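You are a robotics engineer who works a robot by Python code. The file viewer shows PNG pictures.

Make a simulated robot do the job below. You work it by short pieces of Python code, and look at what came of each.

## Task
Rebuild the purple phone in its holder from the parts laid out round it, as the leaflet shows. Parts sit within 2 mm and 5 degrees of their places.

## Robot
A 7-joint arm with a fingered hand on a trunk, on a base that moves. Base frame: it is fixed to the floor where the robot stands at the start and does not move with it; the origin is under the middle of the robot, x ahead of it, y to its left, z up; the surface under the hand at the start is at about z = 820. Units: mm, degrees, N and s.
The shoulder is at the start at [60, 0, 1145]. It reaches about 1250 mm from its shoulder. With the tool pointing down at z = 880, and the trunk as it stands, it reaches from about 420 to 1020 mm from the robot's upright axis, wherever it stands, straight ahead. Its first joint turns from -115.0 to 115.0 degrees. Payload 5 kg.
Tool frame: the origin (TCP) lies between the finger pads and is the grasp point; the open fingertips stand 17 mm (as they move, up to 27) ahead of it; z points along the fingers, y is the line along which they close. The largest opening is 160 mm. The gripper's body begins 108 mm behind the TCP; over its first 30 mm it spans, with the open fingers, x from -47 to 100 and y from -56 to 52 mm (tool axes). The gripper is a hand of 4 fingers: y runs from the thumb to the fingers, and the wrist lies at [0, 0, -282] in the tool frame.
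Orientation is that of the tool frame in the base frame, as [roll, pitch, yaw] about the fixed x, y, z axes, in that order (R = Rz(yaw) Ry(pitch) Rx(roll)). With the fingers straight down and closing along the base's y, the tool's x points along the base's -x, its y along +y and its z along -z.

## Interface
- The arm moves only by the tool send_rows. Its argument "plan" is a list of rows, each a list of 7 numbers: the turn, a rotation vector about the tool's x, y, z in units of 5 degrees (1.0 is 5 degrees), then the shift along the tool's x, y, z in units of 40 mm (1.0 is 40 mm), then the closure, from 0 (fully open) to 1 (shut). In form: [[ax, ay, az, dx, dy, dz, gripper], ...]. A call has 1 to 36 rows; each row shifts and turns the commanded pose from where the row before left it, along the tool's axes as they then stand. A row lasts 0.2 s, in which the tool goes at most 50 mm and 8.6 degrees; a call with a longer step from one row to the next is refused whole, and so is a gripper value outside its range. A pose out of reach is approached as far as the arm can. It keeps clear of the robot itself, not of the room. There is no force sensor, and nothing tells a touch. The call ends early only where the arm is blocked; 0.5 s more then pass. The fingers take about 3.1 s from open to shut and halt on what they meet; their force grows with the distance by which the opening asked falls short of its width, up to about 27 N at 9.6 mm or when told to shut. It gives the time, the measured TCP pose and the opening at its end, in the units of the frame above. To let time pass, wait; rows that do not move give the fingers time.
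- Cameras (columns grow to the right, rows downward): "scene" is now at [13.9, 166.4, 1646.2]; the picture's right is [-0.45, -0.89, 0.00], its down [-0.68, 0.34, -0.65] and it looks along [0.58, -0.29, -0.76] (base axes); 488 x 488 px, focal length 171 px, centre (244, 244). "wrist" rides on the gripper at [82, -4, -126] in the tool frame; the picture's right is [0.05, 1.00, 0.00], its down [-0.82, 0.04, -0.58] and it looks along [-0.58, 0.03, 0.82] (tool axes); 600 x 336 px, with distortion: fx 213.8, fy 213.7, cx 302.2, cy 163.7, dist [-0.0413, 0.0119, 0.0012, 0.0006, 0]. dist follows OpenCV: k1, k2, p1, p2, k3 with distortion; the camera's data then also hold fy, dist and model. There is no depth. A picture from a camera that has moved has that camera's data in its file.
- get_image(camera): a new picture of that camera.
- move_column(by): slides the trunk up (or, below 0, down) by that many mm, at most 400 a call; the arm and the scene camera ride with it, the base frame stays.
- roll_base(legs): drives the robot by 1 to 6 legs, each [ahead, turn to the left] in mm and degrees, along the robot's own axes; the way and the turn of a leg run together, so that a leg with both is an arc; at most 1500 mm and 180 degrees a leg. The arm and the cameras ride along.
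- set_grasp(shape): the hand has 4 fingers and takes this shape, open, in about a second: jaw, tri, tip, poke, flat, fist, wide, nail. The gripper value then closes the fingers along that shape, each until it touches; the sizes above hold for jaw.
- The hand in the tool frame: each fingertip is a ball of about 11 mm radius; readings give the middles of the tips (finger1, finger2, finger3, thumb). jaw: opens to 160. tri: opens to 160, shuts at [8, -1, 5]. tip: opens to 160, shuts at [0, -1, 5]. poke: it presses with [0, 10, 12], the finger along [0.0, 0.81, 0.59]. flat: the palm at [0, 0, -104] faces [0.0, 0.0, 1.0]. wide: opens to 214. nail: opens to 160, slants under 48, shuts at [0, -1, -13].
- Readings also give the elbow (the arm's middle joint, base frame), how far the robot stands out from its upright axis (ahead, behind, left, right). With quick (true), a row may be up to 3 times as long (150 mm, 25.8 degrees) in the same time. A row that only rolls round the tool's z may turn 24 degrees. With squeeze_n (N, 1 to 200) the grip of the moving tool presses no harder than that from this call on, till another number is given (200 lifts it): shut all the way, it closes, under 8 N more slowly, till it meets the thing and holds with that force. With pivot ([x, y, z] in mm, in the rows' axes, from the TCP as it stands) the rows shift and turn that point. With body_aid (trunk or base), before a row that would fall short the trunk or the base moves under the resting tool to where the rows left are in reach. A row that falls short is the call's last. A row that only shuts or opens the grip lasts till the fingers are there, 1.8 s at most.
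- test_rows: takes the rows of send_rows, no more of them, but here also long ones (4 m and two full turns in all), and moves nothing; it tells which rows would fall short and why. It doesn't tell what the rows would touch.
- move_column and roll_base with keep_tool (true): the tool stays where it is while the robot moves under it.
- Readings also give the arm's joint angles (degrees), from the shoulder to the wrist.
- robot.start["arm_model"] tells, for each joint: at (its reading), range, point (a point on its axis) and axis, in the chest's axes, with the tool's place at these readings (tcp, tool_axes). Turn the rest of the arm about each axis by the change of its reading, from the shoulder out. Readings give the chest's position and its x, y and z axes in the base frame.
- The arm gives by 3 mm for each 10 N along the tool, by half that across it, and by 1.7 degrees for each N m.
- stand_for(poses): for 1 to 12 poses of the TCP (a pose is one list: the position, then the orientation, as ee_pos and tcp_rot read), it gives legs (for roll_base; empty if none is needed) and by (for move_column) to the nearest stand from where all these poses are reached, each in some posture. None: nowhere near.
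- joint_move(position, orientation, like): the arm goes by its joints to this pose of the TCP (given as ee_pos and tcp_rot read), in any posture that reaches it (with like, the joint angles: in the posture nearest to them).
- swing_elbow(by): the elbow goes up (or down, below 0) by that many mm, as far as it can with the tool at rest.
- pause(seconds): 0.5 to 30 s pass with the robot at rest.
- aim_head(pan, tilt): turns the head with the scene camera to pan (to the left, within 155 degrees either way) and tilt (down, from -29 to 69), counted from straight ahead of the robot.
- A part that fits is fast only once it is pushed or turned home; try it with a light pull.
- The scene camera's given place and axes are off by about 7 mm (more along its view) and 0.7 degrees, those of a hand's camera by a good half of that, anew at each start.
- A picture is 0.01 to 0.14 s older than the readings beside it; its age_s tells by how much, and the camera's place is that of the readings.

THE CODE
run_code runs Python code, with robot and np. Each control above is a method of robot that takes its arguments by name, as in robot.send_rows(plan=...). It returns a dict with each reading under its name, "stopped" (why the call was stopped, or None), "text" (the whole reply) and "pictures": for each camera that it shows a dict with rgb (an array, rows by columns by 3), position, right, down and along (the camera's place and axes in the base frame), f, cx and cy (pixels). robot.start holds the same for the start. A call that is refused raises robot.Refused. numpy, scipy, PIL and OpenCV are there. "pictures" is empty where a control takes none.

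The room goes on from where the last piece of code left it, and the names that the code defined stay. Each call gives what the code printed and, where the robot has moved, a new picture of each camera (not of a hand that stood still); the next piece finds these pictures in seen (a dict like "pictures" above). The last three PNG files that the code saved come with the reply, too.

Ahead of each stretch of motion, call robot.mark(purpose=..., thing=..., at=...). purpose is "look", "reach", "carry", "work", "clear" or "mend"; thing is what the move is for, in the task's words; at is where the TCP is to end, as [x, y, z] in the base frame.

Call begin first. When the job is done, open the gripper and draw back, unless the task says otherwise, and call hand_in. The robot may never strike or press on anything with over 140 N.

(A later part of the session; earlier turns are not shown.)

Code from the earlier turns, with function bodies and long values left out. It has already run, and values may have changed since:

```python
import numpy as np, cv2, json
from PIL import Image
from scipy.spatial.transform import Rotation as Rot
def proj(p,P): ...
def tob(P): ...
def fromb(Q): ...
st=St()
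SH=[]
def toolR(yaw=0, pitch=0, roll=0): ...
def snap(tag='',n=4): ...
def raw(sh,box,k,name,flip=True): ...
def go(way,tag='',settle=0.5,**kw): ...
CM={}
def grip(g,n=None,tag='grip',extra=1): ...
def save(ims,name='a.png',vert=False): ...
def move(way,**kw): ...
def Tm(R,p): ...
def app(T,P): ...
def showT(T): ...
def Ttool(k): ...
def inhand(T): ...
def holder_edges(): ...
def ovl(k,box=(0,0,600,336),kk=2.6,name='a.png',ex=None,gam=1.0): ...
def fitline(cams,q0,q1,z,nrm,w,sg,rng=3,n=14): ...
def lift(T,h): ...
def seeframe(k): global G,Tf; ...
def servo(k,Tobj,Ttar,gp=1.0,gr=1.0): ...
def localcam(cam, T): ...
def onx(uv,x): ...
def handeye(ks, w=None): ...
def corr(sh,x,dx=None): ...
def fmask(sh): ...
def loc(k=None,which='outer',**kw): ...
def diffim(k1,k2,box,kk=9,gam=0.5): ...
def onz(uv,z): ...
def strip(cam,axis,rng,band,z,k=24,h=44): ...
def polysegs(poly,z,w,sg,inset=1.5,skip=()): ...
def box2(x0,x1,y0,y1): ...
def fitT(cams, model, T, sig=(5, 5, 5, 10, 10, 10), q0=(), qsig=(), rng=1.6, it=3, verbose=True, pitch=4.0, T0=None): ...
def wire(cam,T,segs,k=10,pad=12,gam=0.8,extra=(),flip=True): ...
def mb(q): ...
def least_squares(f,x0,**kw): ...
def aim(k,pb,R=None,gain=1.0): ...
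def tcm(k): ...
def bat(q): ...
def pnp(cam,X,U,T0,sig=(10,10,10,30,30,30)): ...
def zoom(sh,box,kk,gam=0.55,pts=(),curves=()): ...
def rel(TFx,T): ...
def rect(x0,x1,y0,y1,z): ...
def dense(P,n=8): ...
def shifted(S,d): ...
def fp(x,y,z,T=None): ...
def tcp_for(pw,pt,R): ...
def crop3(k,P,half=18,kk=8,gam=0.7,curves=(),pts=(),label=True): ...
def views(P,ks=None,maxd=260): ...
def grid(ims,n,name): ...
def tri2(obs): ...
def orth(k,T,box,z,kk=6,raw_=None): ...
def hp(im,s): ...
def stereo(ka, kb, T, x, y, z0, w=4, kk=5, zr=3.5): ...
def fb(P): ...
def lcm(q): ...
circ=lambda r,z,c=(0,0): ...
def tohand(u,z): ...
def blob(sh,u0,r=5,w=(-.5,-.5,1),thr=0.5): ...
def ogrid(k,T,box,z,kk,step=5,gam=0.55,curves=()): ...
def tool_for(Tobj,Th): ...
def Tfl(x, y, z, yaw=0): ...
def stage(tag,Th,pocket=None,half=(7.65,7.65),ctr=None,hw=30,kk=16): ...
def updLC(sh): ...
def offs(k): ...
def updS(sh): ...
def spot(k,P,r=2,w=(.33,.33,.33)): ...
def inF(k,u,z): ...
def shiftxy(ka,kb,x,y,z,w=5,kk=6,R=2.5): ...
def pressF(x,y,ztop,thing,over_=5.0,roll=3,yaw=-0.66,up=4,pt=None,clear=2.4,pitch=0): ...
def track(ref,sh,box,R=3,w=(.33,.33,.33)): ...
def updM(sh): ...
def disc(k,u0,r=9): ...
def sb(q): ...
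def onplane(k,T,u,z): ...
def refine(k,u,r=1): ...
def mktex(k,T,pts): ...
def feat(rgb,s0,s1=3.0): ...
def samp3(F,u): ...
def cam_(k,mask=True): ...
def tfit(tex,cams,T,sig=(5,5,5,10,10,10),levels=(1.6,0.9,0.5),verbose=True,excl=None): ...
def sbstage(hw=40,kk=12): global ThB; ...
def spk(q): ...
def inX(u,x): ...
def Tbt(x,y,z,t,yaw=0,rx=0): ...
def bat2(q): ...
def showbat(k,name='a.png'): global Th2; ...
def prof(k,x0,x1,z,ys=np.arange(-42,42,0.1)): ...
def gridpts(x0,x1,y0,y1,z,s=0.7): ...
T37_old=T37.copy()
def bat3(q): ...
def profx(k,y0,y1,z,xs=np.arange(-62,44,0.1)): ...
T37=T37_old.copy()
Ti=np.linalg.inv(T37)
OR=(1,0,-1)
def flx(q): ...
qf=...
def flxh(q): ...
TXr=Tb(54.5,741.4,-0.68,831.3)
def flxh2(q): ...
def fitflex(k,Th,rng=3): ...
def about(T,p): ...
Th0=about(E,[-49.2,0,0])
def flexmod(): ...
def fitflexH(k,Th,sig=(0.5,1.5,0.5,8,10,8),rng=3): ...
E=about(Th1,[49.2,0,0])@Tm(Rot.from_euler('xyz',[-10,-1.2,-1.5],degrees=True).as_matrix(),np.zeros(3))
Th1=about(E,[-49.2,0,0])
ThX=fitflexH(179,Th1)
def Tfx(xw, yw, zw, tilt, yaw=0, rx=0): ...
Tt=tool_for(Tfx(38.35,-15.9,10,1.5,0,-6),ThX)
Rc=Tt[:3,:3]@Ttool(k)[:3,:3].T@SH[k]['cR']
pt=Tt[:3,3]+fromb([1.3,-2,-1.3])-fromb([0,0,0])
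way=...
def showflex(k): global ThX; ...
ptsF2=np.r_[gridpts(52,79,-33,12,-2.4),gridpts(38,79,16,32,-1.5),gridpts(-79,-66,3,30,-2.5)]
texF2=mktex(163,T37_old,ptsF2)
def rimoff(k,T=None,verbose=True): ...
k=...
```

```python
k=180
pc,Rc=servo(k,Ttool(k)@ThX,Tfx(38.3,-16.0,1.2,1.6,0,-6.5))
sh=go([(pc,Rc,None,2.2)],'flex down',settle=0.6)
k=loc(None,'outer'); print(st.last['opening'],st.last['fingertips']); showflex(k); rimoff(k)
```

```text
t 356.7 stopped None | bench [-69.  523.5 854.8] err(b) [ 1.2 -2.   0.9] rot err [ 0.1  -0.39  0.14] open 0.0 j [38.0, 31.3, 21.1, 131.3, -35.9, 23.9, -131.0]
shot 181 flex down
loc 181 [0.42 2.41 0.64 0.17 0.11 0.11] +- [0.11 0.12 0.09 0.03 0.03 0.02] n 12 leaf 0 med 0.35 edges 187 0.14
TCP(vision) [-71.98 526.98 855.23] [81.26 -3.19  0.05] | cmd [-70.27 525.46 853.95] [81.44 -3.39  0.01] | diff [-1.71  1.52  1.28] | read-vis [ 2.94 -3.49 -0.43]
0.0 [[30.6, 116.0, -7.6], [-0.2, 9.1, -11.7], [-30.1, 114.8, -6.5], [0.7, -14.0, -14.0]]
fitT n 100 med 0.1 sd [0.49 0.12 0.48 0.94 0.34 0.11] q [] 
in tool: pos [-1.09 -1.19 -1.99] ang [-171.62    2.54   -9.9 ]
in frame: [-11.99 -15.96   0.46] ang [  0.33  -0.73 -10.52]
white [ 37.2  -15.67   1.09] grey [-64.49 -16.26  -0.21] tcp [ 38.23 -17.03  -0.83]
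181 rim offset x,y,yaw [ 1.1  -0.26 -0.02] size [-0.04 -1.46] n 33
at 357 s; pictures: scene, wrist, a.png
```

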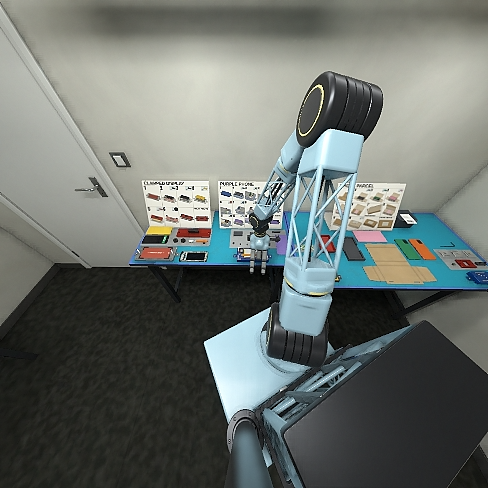

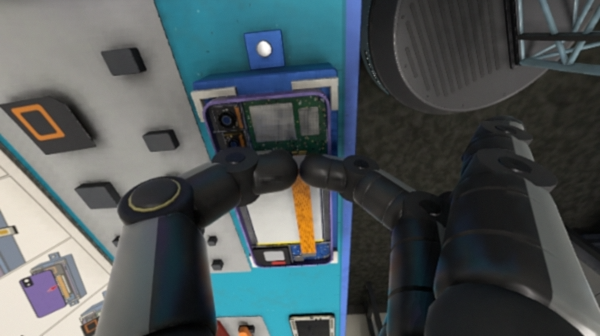

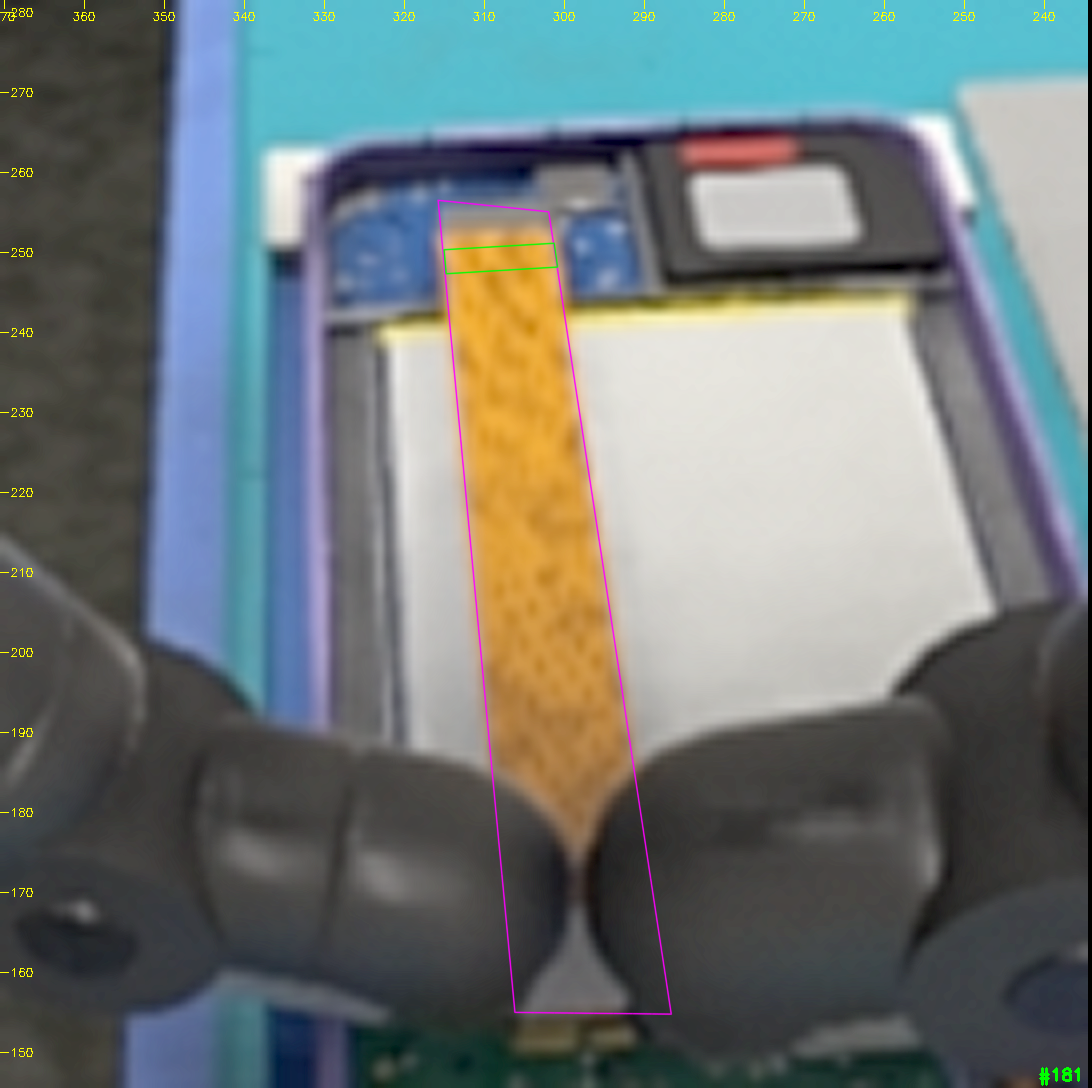

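```python
r=move([(st.p+fromb([1.3,-0.2,0]),None,None,1.5)])
robot.mark(purpose='clear',thing='orange flex cable',at=[float(v) for v in st.p])
sh=grip(0.915,None,'release flex',1)
r=robot.pause(seconds=0.5); st.last=r; sh=snap('after release'); k=loc(None,'outer'); print(r['opening'],r['fingertips'])
raw(SH[k],(230,120,380,280),6,'b.png');
Image.fromarray(ogrid(k,T37,(-88,62,-44,10),-1.2,8)).save('a.png')
```

```text
t 358.4 stopped None | bench [-68.2 524.8 855.1] err(b) [ 0.7 -0.5  1.2] rot err [ 0.1  -0.39  0.14] open 14.4 j [38.1, 31.3, 21.0, 131.3, -35.9, 23.9, -131.1]
tips [[29.6, 119.0, -10.4], [-0.4, 18.3, -12.1], [-29.5, 122.2, -13.3], [-0.1, -19.6, -14.6]]
shot 182 release flex
loc 183 [ 3.04 -0.11  0.56  0.11 -0.05  0.05] +- [0.1  0.13 0.08 0.03 0.03 0.02] n 13 leaf 0 med 0.41 edges 196 0.1
TCP(vision) [-71.07 526.84 855.12] [81.23 -3.13 -0.19] | cmd [-68.97 525.26 853.95] [81.44 -3.39  0.01] | diff [-2.1   1.57  1.18] | read-vis [ 2.84 -2.04 -0.02]
13.7 [[30.0, 116.2, -7.9], [-0.2, 16.9, -11.4], [-29.5, 124.6, -15.2], [-0.1, -19.6, -14.6]]
at 359 s; pictures: scene, wrist, b.png, a.png
```

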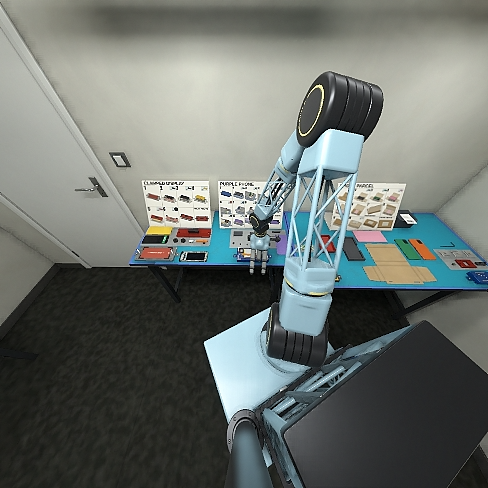

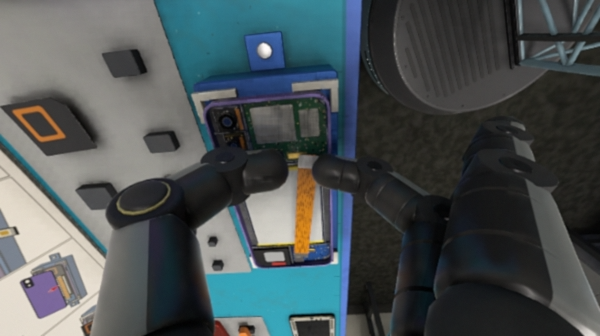

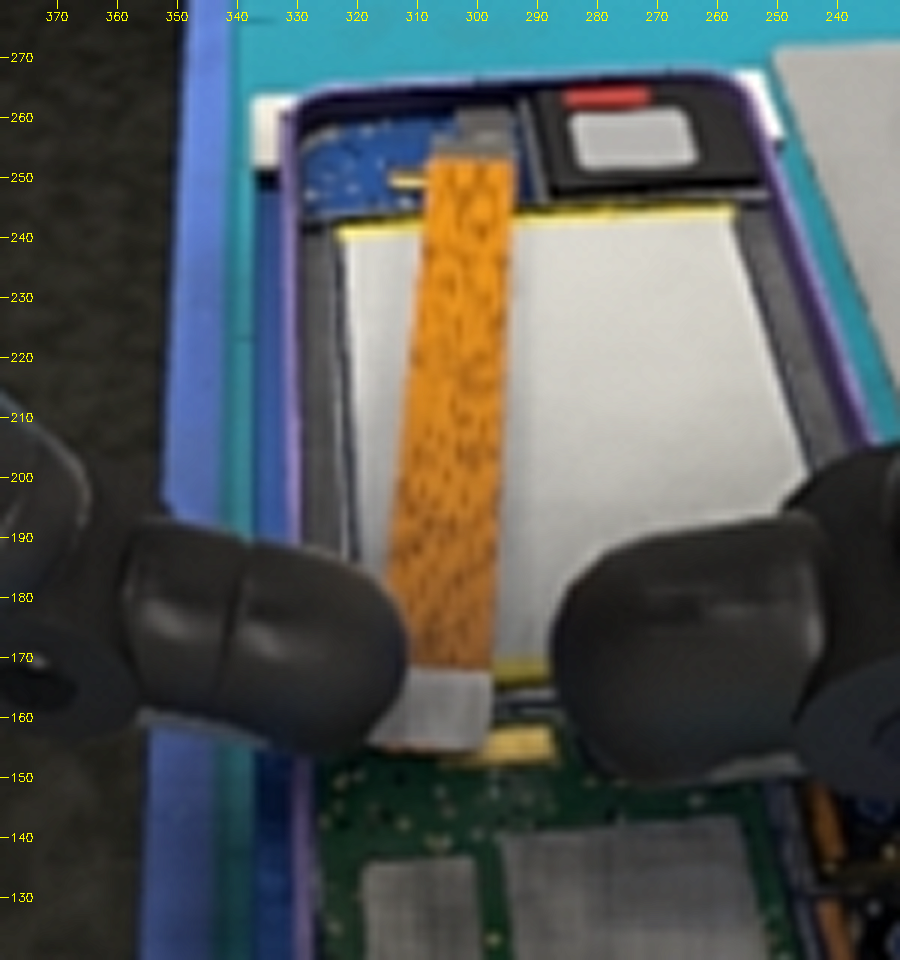

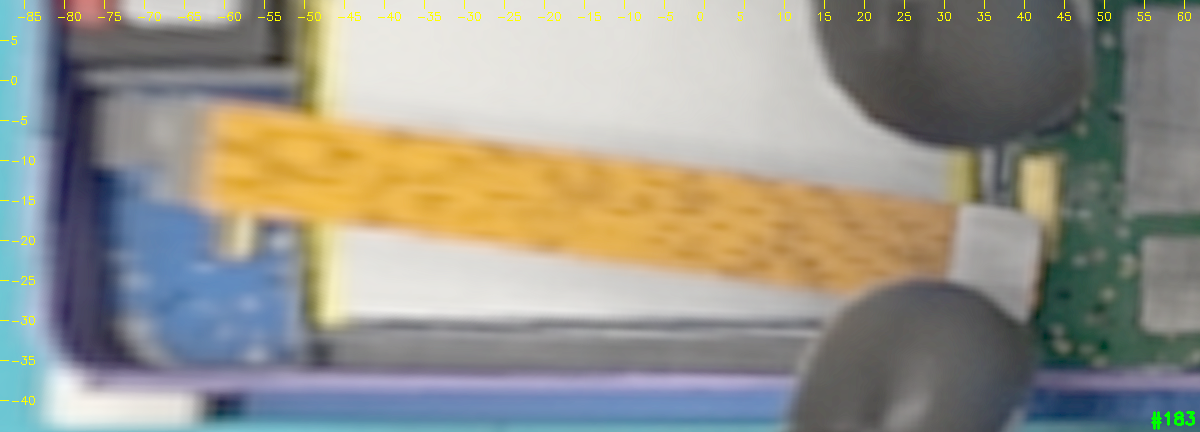

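```python
def flexmod2():
    W=qf[0]; S=lambda a,b,n,sg,w:(np.array(a,float),np.array(b,float),np.array(n,float),sg,w)
    return [S([-47,W/2,0],[42,W/2,0],[0,1,0],-1,OR),S([-47,-W/2,0],[42,-W/2,0],[0,-1,0],-1,OR),S([-50,-5.3,0],[-50,5.3,0],[-1,0,0],-1,OR),S([43.9,-5.3,0],[43.9,5.3,0],[1,0,0],-1,OR),S([43.9,-3,0],[43.9,6,0],[1,0,0],-1,OR)]
def fitflexW(k,T,sig=(4,4,3,8,4,8),rng=3): return fitT([cam_(k)],lambda q:flexmod2(),T,sig=sig,rng=rng,it=4,pitch=1.5)
def repflex(k,T):
    M=Ti@T; print(rel(T37,T)); print('white',app(M,[49.2,0,0]).round(2),'grey',app(M,[-52.5,0,0]).round(2),'tcp',(Ti@Ttool(k))[:3,3].round(2))
TXw=fitflexW(183,Tfx(38.1,-22.3,1,1,-7.5,-5)); repflex(183,TXw)
Th_=np.linalg.inv(Ttool(183))@TXw; print(inhand(about(Th_,[49.2,0,0]))); print('edges in tool',app(Th_,[[49.2,-6.6,0],[49.2,6.6,0]]).round(2))
save([crop3(183,app(TXw,np.array([45,0,0.])),24,22,curves=[(app(TXw,dense(rect(43.9,qf[3],-qf[0]/2,qf[0]/2,0))),(255,0,255))],gam=0.55)],'a.png')
save([crop3(183,app(TXw,np.array([-50,0,0.])),20,22,curves=[(app(TXw,dense(rect(-55,-50,-qf[0]/2,qf[0]/2,0))),(255,0,255))],gam=0.55)],'b.png')
```

```text
fitT n 119 med 0.09 sd [0.5  0.04 0.51 2.06 0.24 0.06] q [] 
in frame: [-13.84 -15.97  -2.63] ang [-7.84  0.57  0.04]
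white [ 34.9  -22.68  -3.12] grey [-65.84  -8.8   -2.11] tcp [ 39.15 -17.17  -0.94]
in tool: pos [-3.55  6.06  1.98] ang [-179.79    3.83   -0.05]
edges in tool [[-3.53 12.66  1.97]
 [-3.58 -0.54  1.98]]
at 359 s; pictures: a.png, b.png
```

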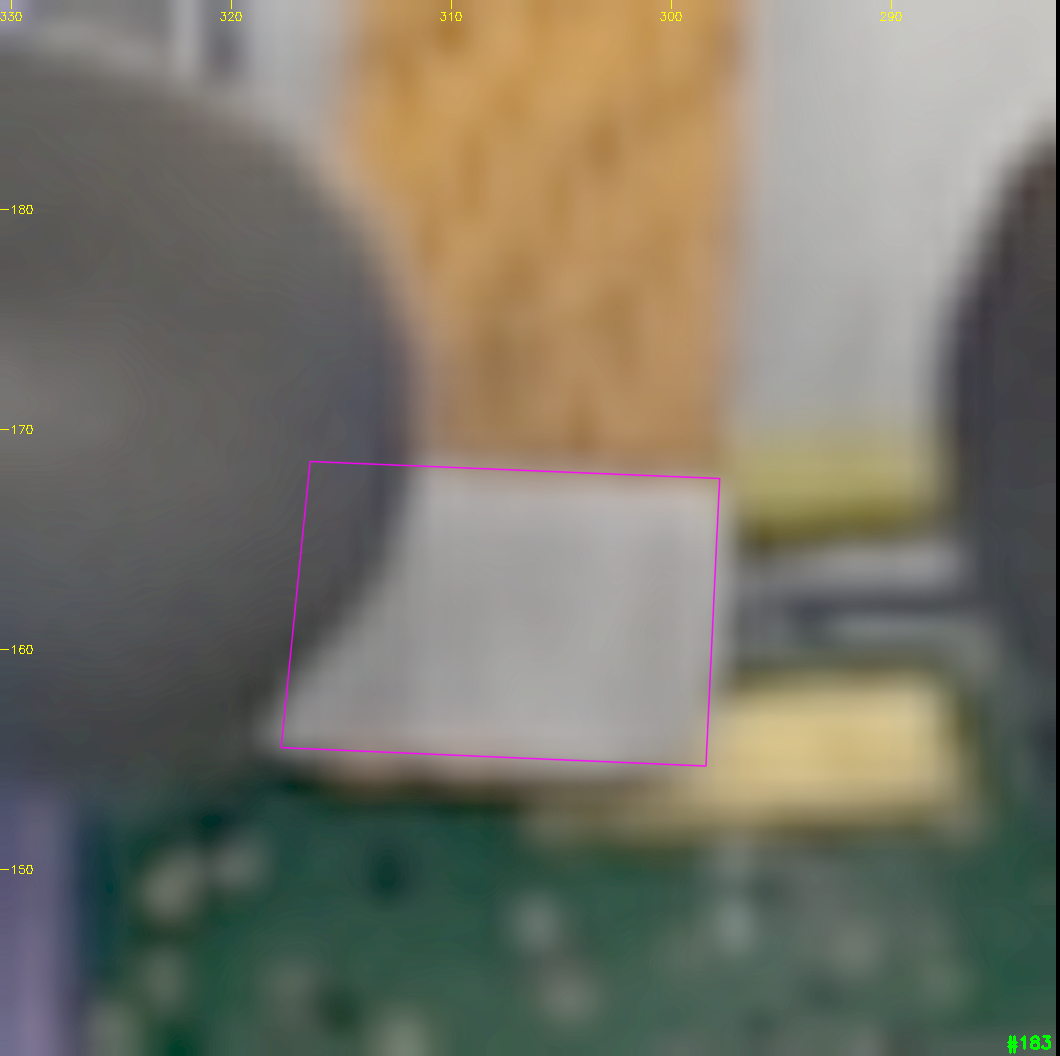

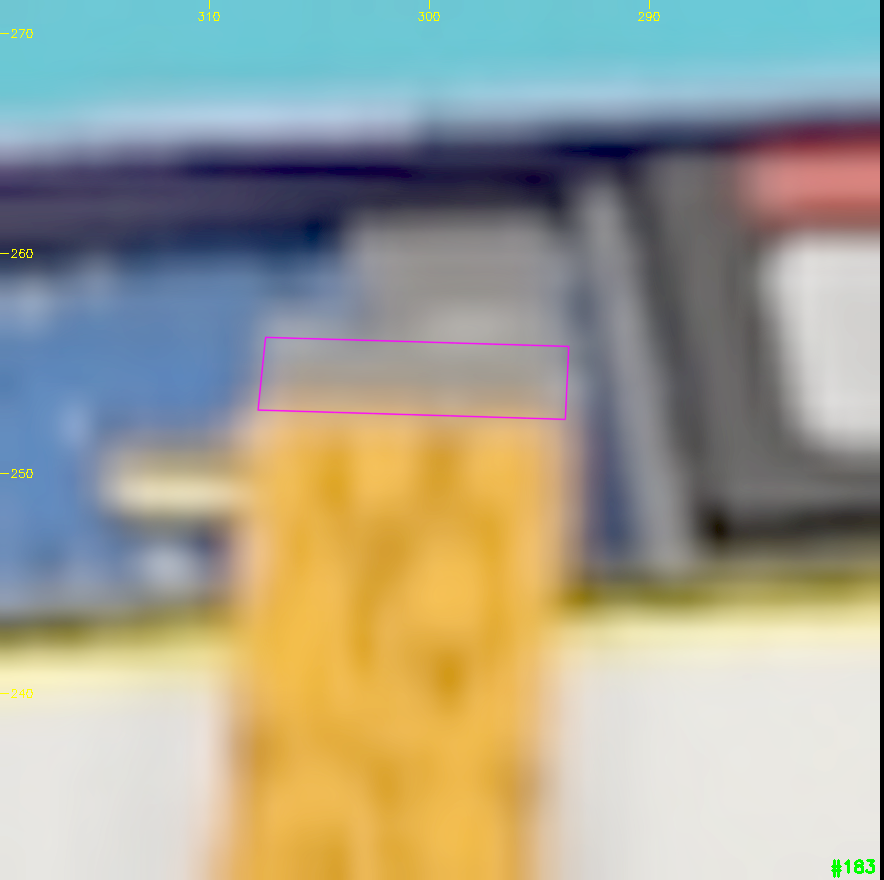

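```python
k=183
E=np.eye(4); E[:3,:3]=np.diag([-1,1,-1.])@Rot.from_euler('ZYX',[-179.8,2.5,-2],degrees=True).as_matrix(); E[:3,3]=[-1.05,5.9,-2.1]; ThX2=about(E,[-49.2,0,0]); repflex(k,Ttool(k)@ThX2)
pc,Rc=servo(k,about(Ttool(k)@ThX2,[49.2,0,0]),about(Tfx(40.0,-15.7,0.9,8,0,-1),[49.2,0,0]))
robot.mark(purpose='mend',thing='orange flex cable',at=[float(v) for v in pc])
sh=go([(pc,Rc,None,2,2.2)],'flex realign',settle=0.6)
k=loc(None,'outer'); print(st.last['opening'],st.last['fingertips'])
print('rigid'); repflex(k,Ttool(k)@ThX2)
raw(SH[k],(230,120,380,280),6,'b.png');
Image.fromarray(ogrid(k,T37,(-88,62,-44,10),-1.2,8)).save('a.png')
```

```text
in frame: [-11.57 -16.12   0.43] ang [-7.86 -0.76 -1.91]
white [ 37.16 -22.85   1.09] grey [-63.57  -8.95  -0.26] tcp [ 39.15 -17.17  -0.94]
t 360.9 stopped None | bench [-65.7 530.5 856. ] err(b) [ 0.9 -2.1  2. ] rot err [-0.32 -0.26  0.07] open 13.6 j [29.9, 31.5, 16.3, 130.1, -43.7, 27.9, -128.0]
shot 184 flex realign
loc 184 [0.19 0.81 0.05 0.22 0.04 0.15] +- [0.11 0.12 0.07 0.04 0.03 0.02] n 12 leaf 0 med 0.32 edges 179 0.13
TCP(vision) [-68.38 534.4  856.23] [ 89.07 -10.79  -0.51] | cmd [-66.6  532.63 854.02] [ 89.26 -10.76  -0.81] | diff [-1.78  1.77  2.22] | read-vis [ 2.66 -3.88 -0.23]
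13.6 [[30.0, 123.8, -15.2], [-0.2, 16.9, -11.4], [-29.5, 124.6, -15.2], [-0.1, -19.6, -14.6]]
rigid
in frame: [ -8.37 -15.5   -5.21] ang [ 0.02 -8.41 -1.64]
white [ 40.3  -15.48   1.99] grey [-60.31 -15.51 -12.88] tcp [41.74 -9.57  0.16]
at 361 s; pictures: scene, wrist, b.png, a.png
```

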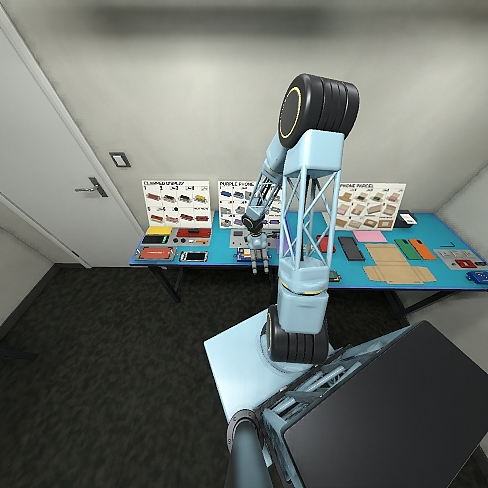

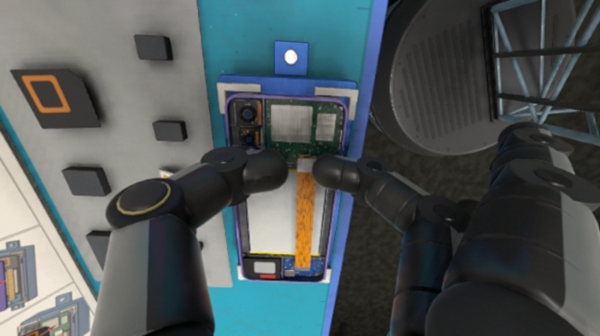

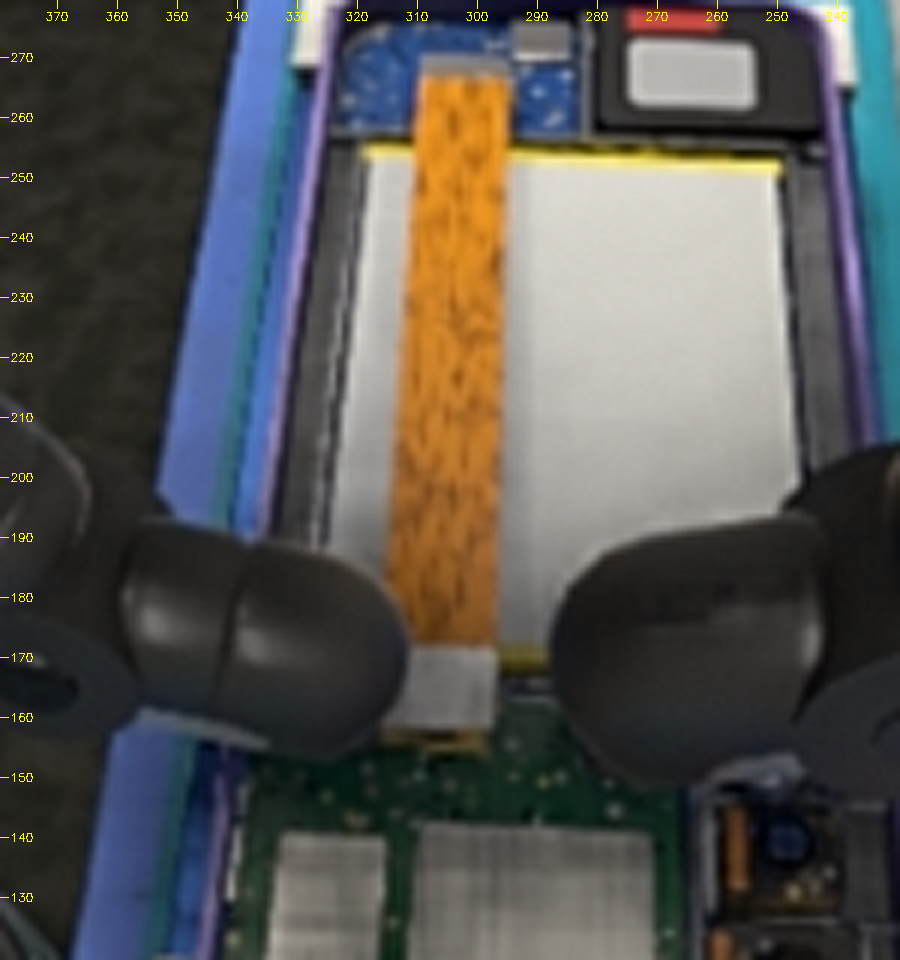

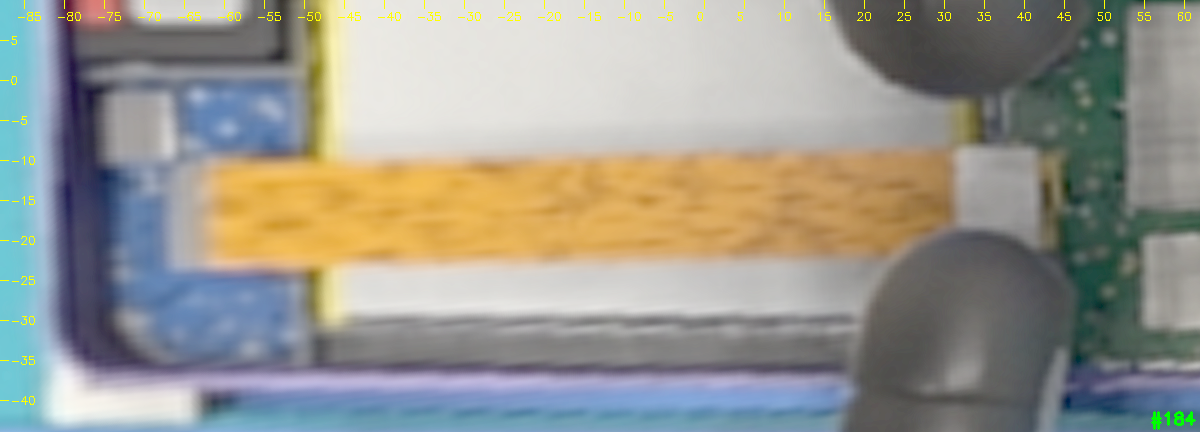

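```python
sh=go([(st.p+fromb([7.5,-0.6,0]),None,None,1.6)],'strip flex',settle=0.6)
k=loc(None,'outer'); print(st.last['opening'],st.last['fingertips'])
print('rigid'); repflex(k,Ttool(k)@ThX2)
raw(SH[k],(230,120,380,290),6,'b.png');
Image.fromarray(ogrid(k,T37,(-88,62,-44,10),-1.2,8)).save('a.png')
```

```text
t 362.8 stopped None | bench [-57.5 530.1 854.2] err(b) [ 1.6 -1.9  0.2] rot err [-0.32 -0.26  0.07] open 13.6 j [30.5, 31.5, 15.9, 130.4, -44.1, 27.4, -128.5]
shot 185 strip flex
loc 185 [ 0.99  0.17 -0.55  0.14  0.13  0.07] +- [0.12 0.12 0.08 0.04 0.03 0.02] n 13 leaf 0 med 0.35 edges 176 0.11
TCP(vision) [-60.83 534.03 855.06] [ 89.06 -10.74  -0.46] | cmd [-59.1  532.03 854.02] [ 89.26 -10.76  -0.81] | diff [-1.74  2.    1.04] | read-vis [ 3.34 -3.88 -0.86]
13.6 [[30.0, 123.8, -15.2], [-0.2, 16.9, -11.4], [-29.5, 124.6, -15.2], [-0.1, -19.6, -14.6]]
rigid
in frame: [ -0.83 -15.76  -6.32] ang [ 0.   -8.36 -1.69]
white [ 47.85 -15.76   0.84] grey [-52.77 -15.76 -13.95] tcp [49.29 -9.85 -0.99]
at 363 s; pictures: scene, wrist, b.png, a.png
```

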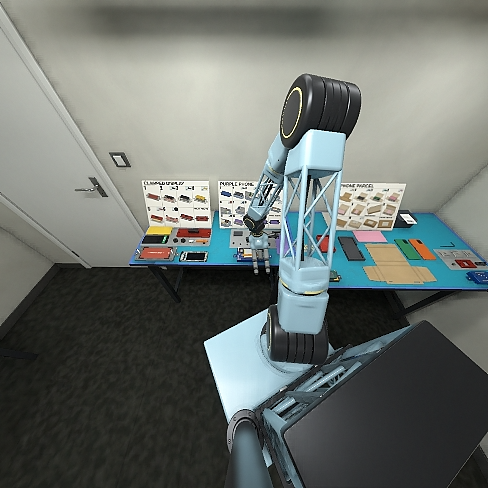

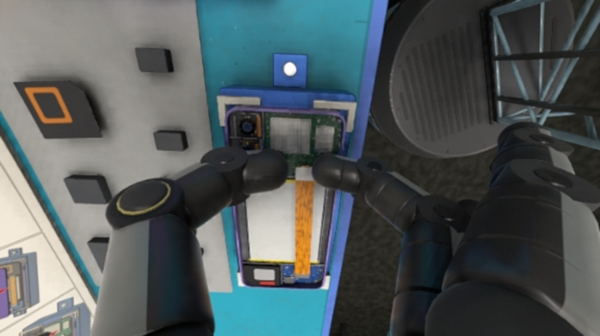

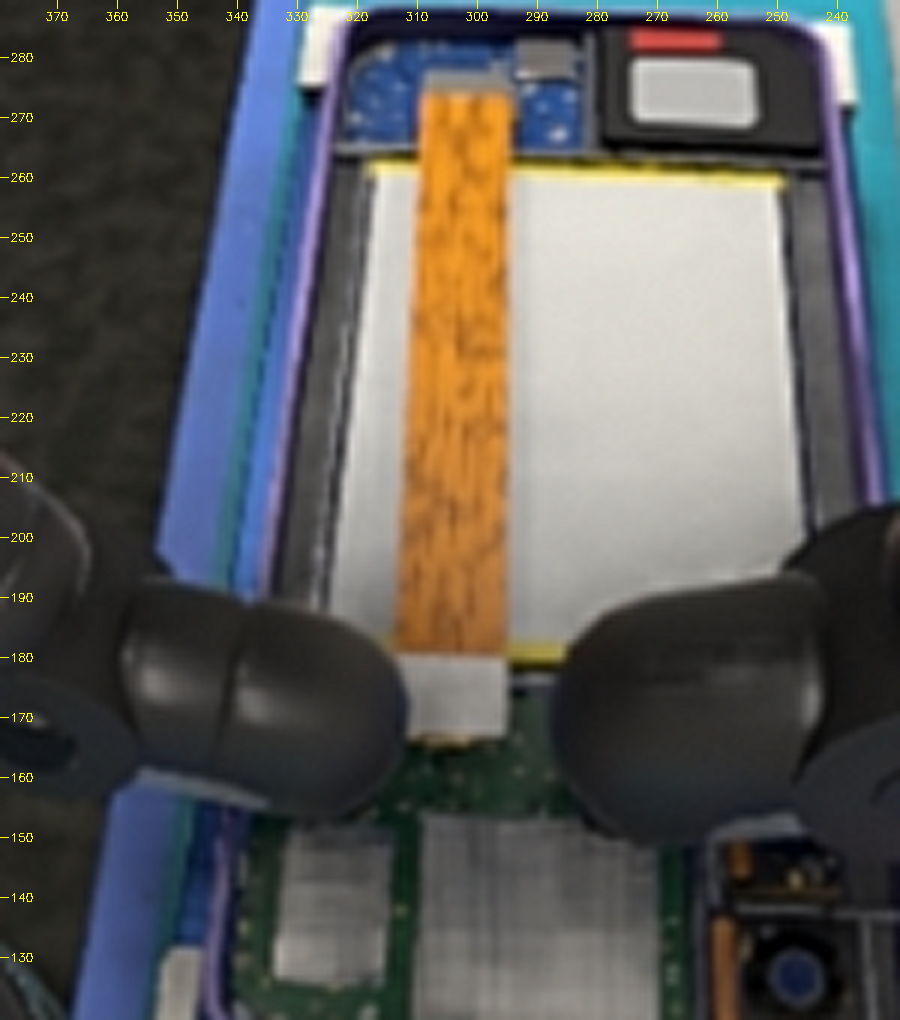

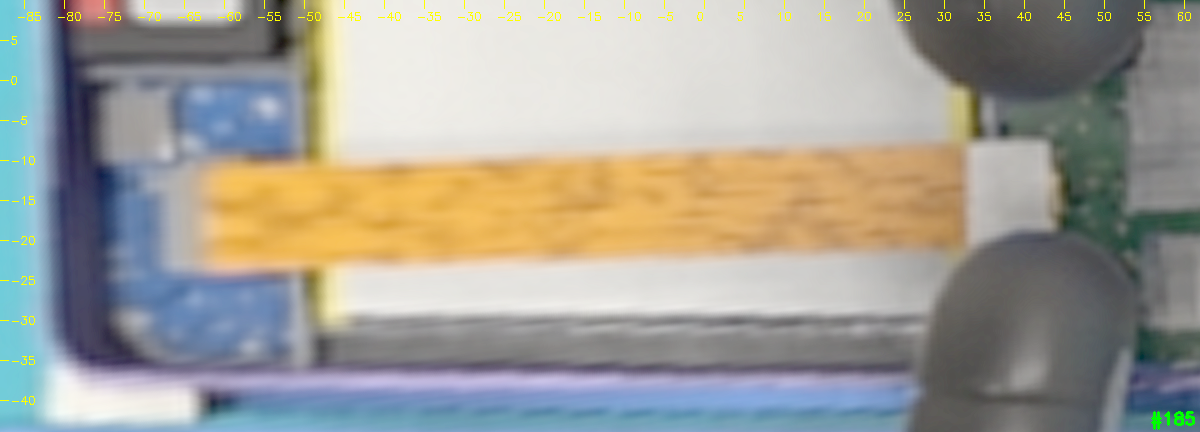

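```python
k=185; off=offs(k); Rv=Ttool(k)[:3,:3]
Rp=toolR(89,0,3); Rcmd=Rp@Rv.T@SH[k]['cR']
ptN=[0,-18.1,-1.2]
pa=tcp_for(fp(38.5,-14.6,4.5),ptN,Rp)+off
robot.mark(purpose='work',thing='orange flex cable',at=[float(v) for v in pa])
sh=go([(st.p+fromb([4,-1,0]),None,None,2),(st.p+fromb([4,-4,6]),toolR(89.2,-6,1),None,4,4),(pa,Rcmd,None,8,4)],'over flex',settle=0.6)
k=loc(None,'outer'); print('tips',app(Ti@Ttool(k),np.array(st.last['fingertips'])).round(1).tolist()); rimoff(k)
raw(SH[k],(200,120,380,290),6,'b.png');
Image.fromarray(ogrid(k,T37,(-88,62,-44,10),-1.2,8)).save('a.png')
```

```text
t 365.7 stopped None | bench [-69.8 508.  861.1] err(b) [ 0.4 -1.2  1.8] rot err [-0.09 -0.1   0.  ] open 13.6 j [45.5, 31.5, 27.5, 132.3, -33.0, 25.5, -143.1]
shot 186 over flex
loc 186 [0.89 0.47 0.47 0.15 0.1  0.13] +- [0.11 0.11 0.1  0.03 0.03 0.02] n 7 leaf 0 med 0.28 edges 188 0.12
TCP(vision) [-71.49 510.43 860.73] [89.03 -0.05  2.76] | cmd [-70.25 509.26 859.27] [89.21 -0.    2.61] | diff [-1.24  1.16  1.46] | read-vis [ 1.67 -2.4   0.37]
tips [[68.3, -156.6, 26.2], [38.6, -49.9, 16.9], [8.8, -157.1, 26.0], [38.9, -13.3, 18.3]]
186 rim offset x,y,yaw [ 0.98 -0.09  0.17] size [ 0.1  -1.62] n 33
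at 366 s; pictures: scene, wrist, b.png, a.png
```

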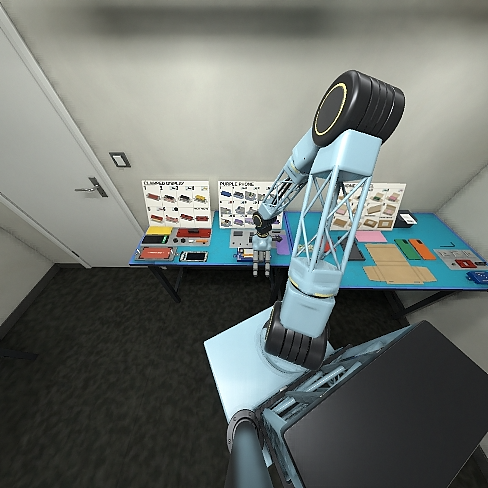

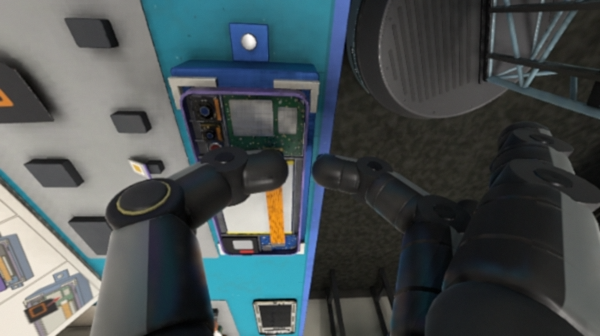

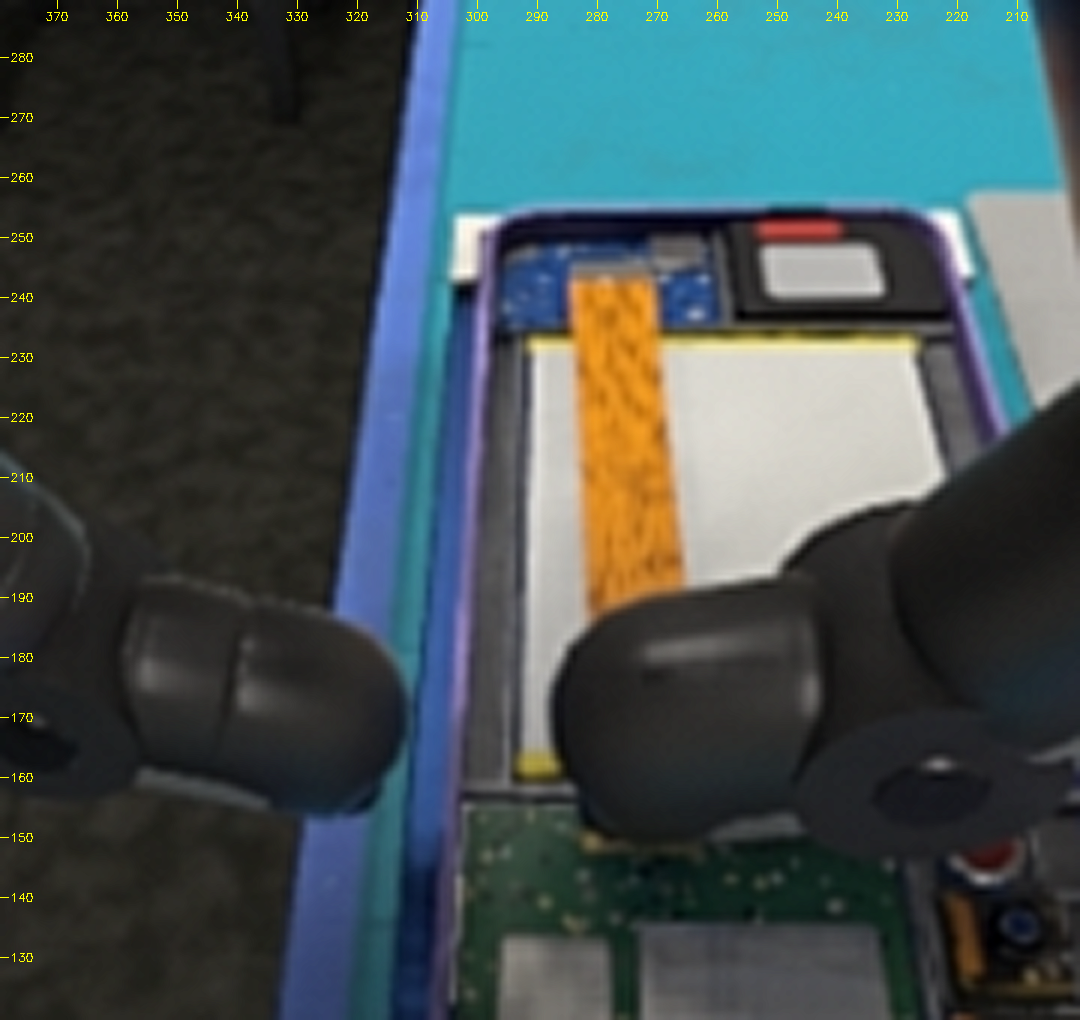

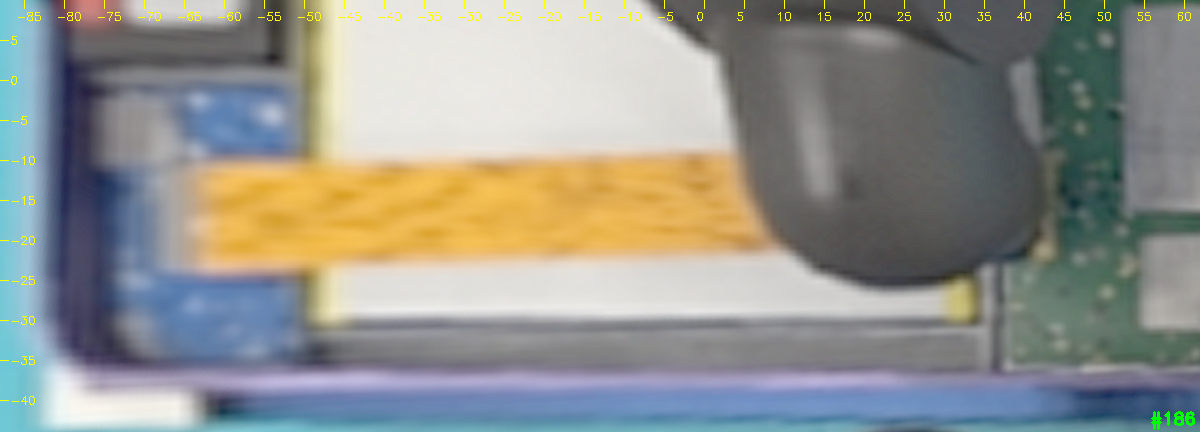

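```python
p0=st.p.copy()
sh=go([(p0+fromb([-0.8,0,-7.4]),None,None,2.5),(p0+fromb([0.9,-1.4,-7.6]),None,None,1.1)],'touch flex',settle=0.5)
k=loc(None,'outer'); print('tips',app(Ti@Ttool(k),np.array(st.last['fingertips'])).round(1).tolist()); rimoff(k)
Image.fromarray(ogrid(k,T37,(-88,62,-44,10),-1.2,8)).save('a.png')
```

```text
t 367.6 stopped None | bench [-68.8 505.2 853.9] err(b) [ 0.5 -2.7  2.2] rot err [ 0.11 -0.11  0.1 ] open 13.6 j [44.8, 32.0, 26.6, 132.6, -33.8, 24.5, -142.4]
shot 187 touch flex
loc 187 [0.25 1.74 0.89 0.16 0.15 0.06] +- [0.12 0.12 0.11 0.04 0.03 0.03] n 4 leaf 0 med 0.26 edges 184 0.13
TCP(vision) [-71.09 508.43 854.2 ] [89.06 -0.11  2.71] | cmd [-69.35 507.86 851.67] [89.21 -0.    2.61] | diff [-1.74  0.56  2.53] | read-vis [ 2.26 -3.27 -0.3 ]
tips [[68.8, -158.6, 19.6], [39.0, -51.9, 10.4], [9.3, -159.2, 19.4], [39.3, -15.3, 11.8]]
187 rim offset x,y,yaw [-0.04 -0.69  0.23] size [-0. -0.] n 36
at 368 s; pictures: scene, wrist, a.png
```

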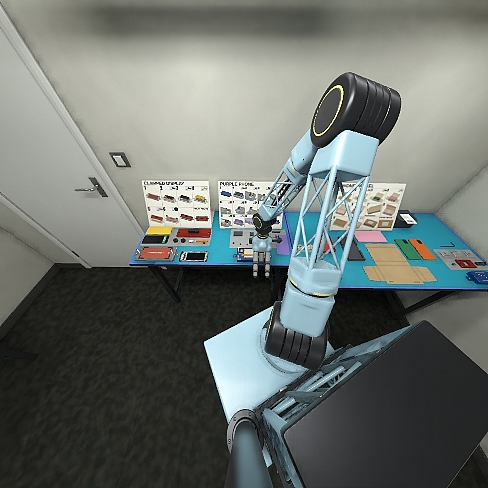

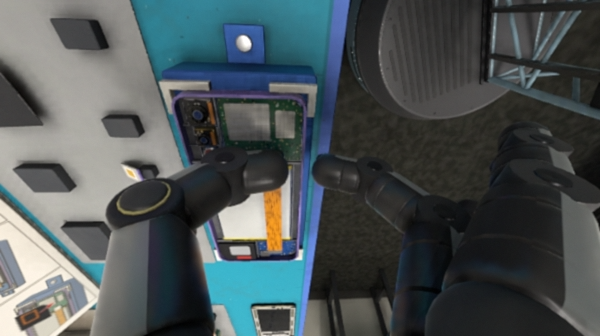

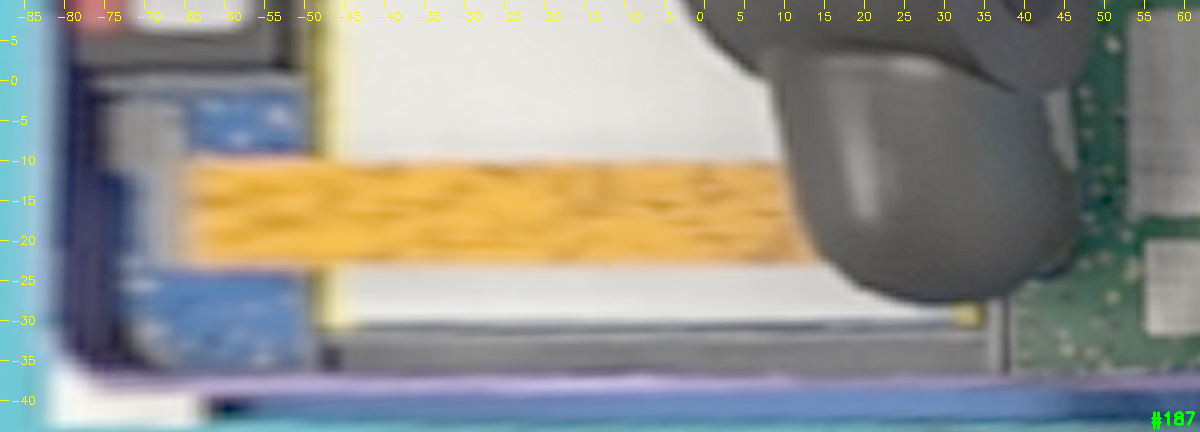

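```python
ptsX=gridpts(-53,53.5,-7.5,7.6,0,0.5)
ptsXi=gridpts(-54,53.5,-5.5,5.6,0,0.5)
texX=mktex(175,TXr,ptsXi)
for k,T0 in ((174,TXr),(176,TXr),(185,Tfx(37.5,-14.4,-1,0,1.5)),(186,Tfx(37.5,-14.4,-1,0,1.5)),(187,Tfx(37.5,-16.5,-1,-0.5,0))):
    T=tfit(texX,[cam_(k)],T0,sig=(4,4,2,4,3,5),levels=(1.2,0.8,0.5))
    T2=fitT([cam_(k)],lambda q:flexmod2(),T,sig=(3,3,2,4,3,5),rng=2,it=3,pitch=1.5)
    if k<180: print(k,showT(T),'|',showT(T2))
    else: print(k); repflex(k,T); repflex(k,T2)
save([raw(SH[k],(255,215,305,265),10,None) for k in (186,187)],'a.png')
```

```text
tfit n [4945] ncc 0.948 sd [0.49 0.03 0.53 0.77 0.24 0.05]
fitT n 122 med 0.06 sd [0.43 0.02 0.48 1.4  0.23 0.06] q [] 
174 pos [ 54.3  741.43 831.1 ] yaw -0.72 tiltY 0.01 tiltX 0.90 | pos [ 53.93 741.47 830.76] yaw -0.59 tiltY 0.47 tiltX -0.45
tfit n [4854] ncc 0.927 sd [0.44 0.02 0.42 0.7  0.2  0.05]
fitT n 128 med 0.06 sd [0.38 0.02 0.37 1.33 0.18 0.05] q [] 
176 pos [ 55.64 741.5  832.59] yaw -0.61 tiltY -0.52 tiltX 0.00 | pos [ 54.15 741.41 831.15] yaw -0.70 tiltY 0.37 tiltX -0.17
tfit n [4726] ncc 0.601 sd [0.41 0.03 0.52 1.02 0.26 0.06]
fitT n 131 med 0.09 sd [0.35 0.02 0.41 1.8  0.23 0.08] q [] 
185
in frame: [ -7.28 -15.4    3.88] ang [ 1.67 -2.33 -1.83]
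white [ 41.86 -13.96   5.87] grey [-59.71 -16.93   1.74] tcp [49.29 -9.85 -0.99]
in frame: [-12.53 -15.86  -2.67] ang [ 1.69  1.42 -0.19]
white [ 36.64 -14.41  -3.89] grey [-64.99 -17.4   -1.37] tcp [49.29 -9.85 -0.99]
tfit n [3177] ncc 0.467 sd [0.75 0.09 0.72 1.04 0.28 0.09]
fitT n 83 med 0.14 sd [1.89 0.14 1.06 1.94 1.6  0.3 ] q [] 
186
in frame: [ -9.97 -15.8    1.54] ang [ 1.38 -1.94 -1.63]
white [ 39.19 -14.61   3.2 ] grey [-62.42 -17.06  -0.23] tcp [ 38.92 -33.57   4.7 ]
in frame: [-13.04 -15.5   -3.77] ang [ 2.    2.85 -5.92]
white [ 36.07 -13.78  -6.22] grey [-65.44 -17.33  -1.16] tcp [ 38.92 -33.57   4.7 ]
tfit n [3305] ncc 0.432 sd [0.72 0.07 0.67 1.15 0.28 0.08]
fitT n 88 med 0.09 sd [1.6  0.06 0.84 2.07 1.37 0.18] q [] 
187
in frame: [ -5.6  -16.87   3.92] ang [ 0.03 -0.65  1.02]
white [ 43.6  -16.84   4.47] grey [-58.1  -16.9    3.33] tcp [ 39.35 -35.57  -1.83]
in frame: [-11.13 -16.49  -2.56] ang [ 0.37  3.9  -3.24]
white [ 37.96 -16.17  -5.9 ] grey [-63.51 -16.83   1.01] tcp [ 39.35 -35.57  -1.83]
at 368 s; pictures: a.png
```

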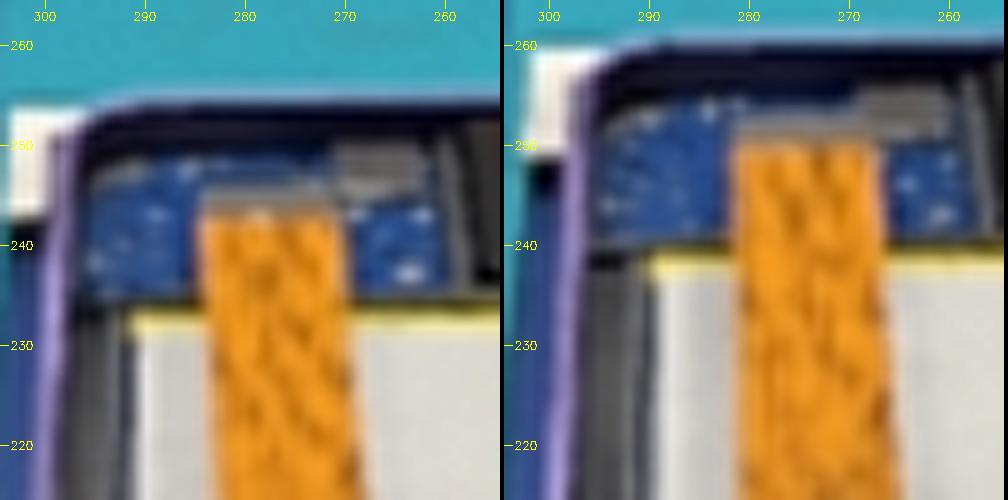

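```python
k=187; off=fromb([1.6,-1.0,-1.3])-fromb([0,0,0])
pa=tcp_for(fp(-9,-16,4.0),ptN,Rp)+off
robot.mark(purpose='work',thing='orange flex cable',at=[float(v) for v in pa])
sh=go([(st.p+fromb([0,0,5.5]),None,None,3),(pa,None,None,12)],'over flex middle',settle=0.6)
k=loc(None,'outer'); print('tips',app(Ti@Ttool(k),np.array(st.last['fingertips'])).round(1).tolist()); rimoff(k)
save([ogrid(k,T37,(-88,62,-44,10),-1.2,8),ogrid(k,T37,(20,60,-30,0),-1.5,24,step=1)],'a.png',vert=True)
```

```text
t 370.1 stopped None | bench [-116.1  509.1  858.8] err(b) [ 1.8 -0.4  0.2] rot err [ 0.01 -0.1   0.  ] open 13.4 j [39.8, 32.1, 27.7, 131.3, -32.6, 25.9, -137.9]
shot 188 over flex middle
loc 188 [1.23 1.34 0.36 0.15 0.17 0.11] +- [0.12 0.16 0.12 0.04 0.03 0.03] n 10 leaf 0 med 0.45 edges 151 0.15
TCP(vision) [-119.06  511.41  859.8 ] [89.04 -0.06  2.69] | cmd [-117.9   509.45  858.61] [89.21 -0.    2.61] | diff [-1.16  1.96  1.2 ] | read-vis [ 2.92 -2.35 -1.  ]
tips [[20.7, -156.2, 25.0], [-9.0, -49.5, 15.9], [-38.8, -156.7, 24.8], [-8.7, -12.9, 17.3]]
188 rim offset x,y,yaw [ 2.63 -0.99  0.22] size [ 0.04 -0.01] n 35
at 370 s; pictures: scene, wrist, a.png
```

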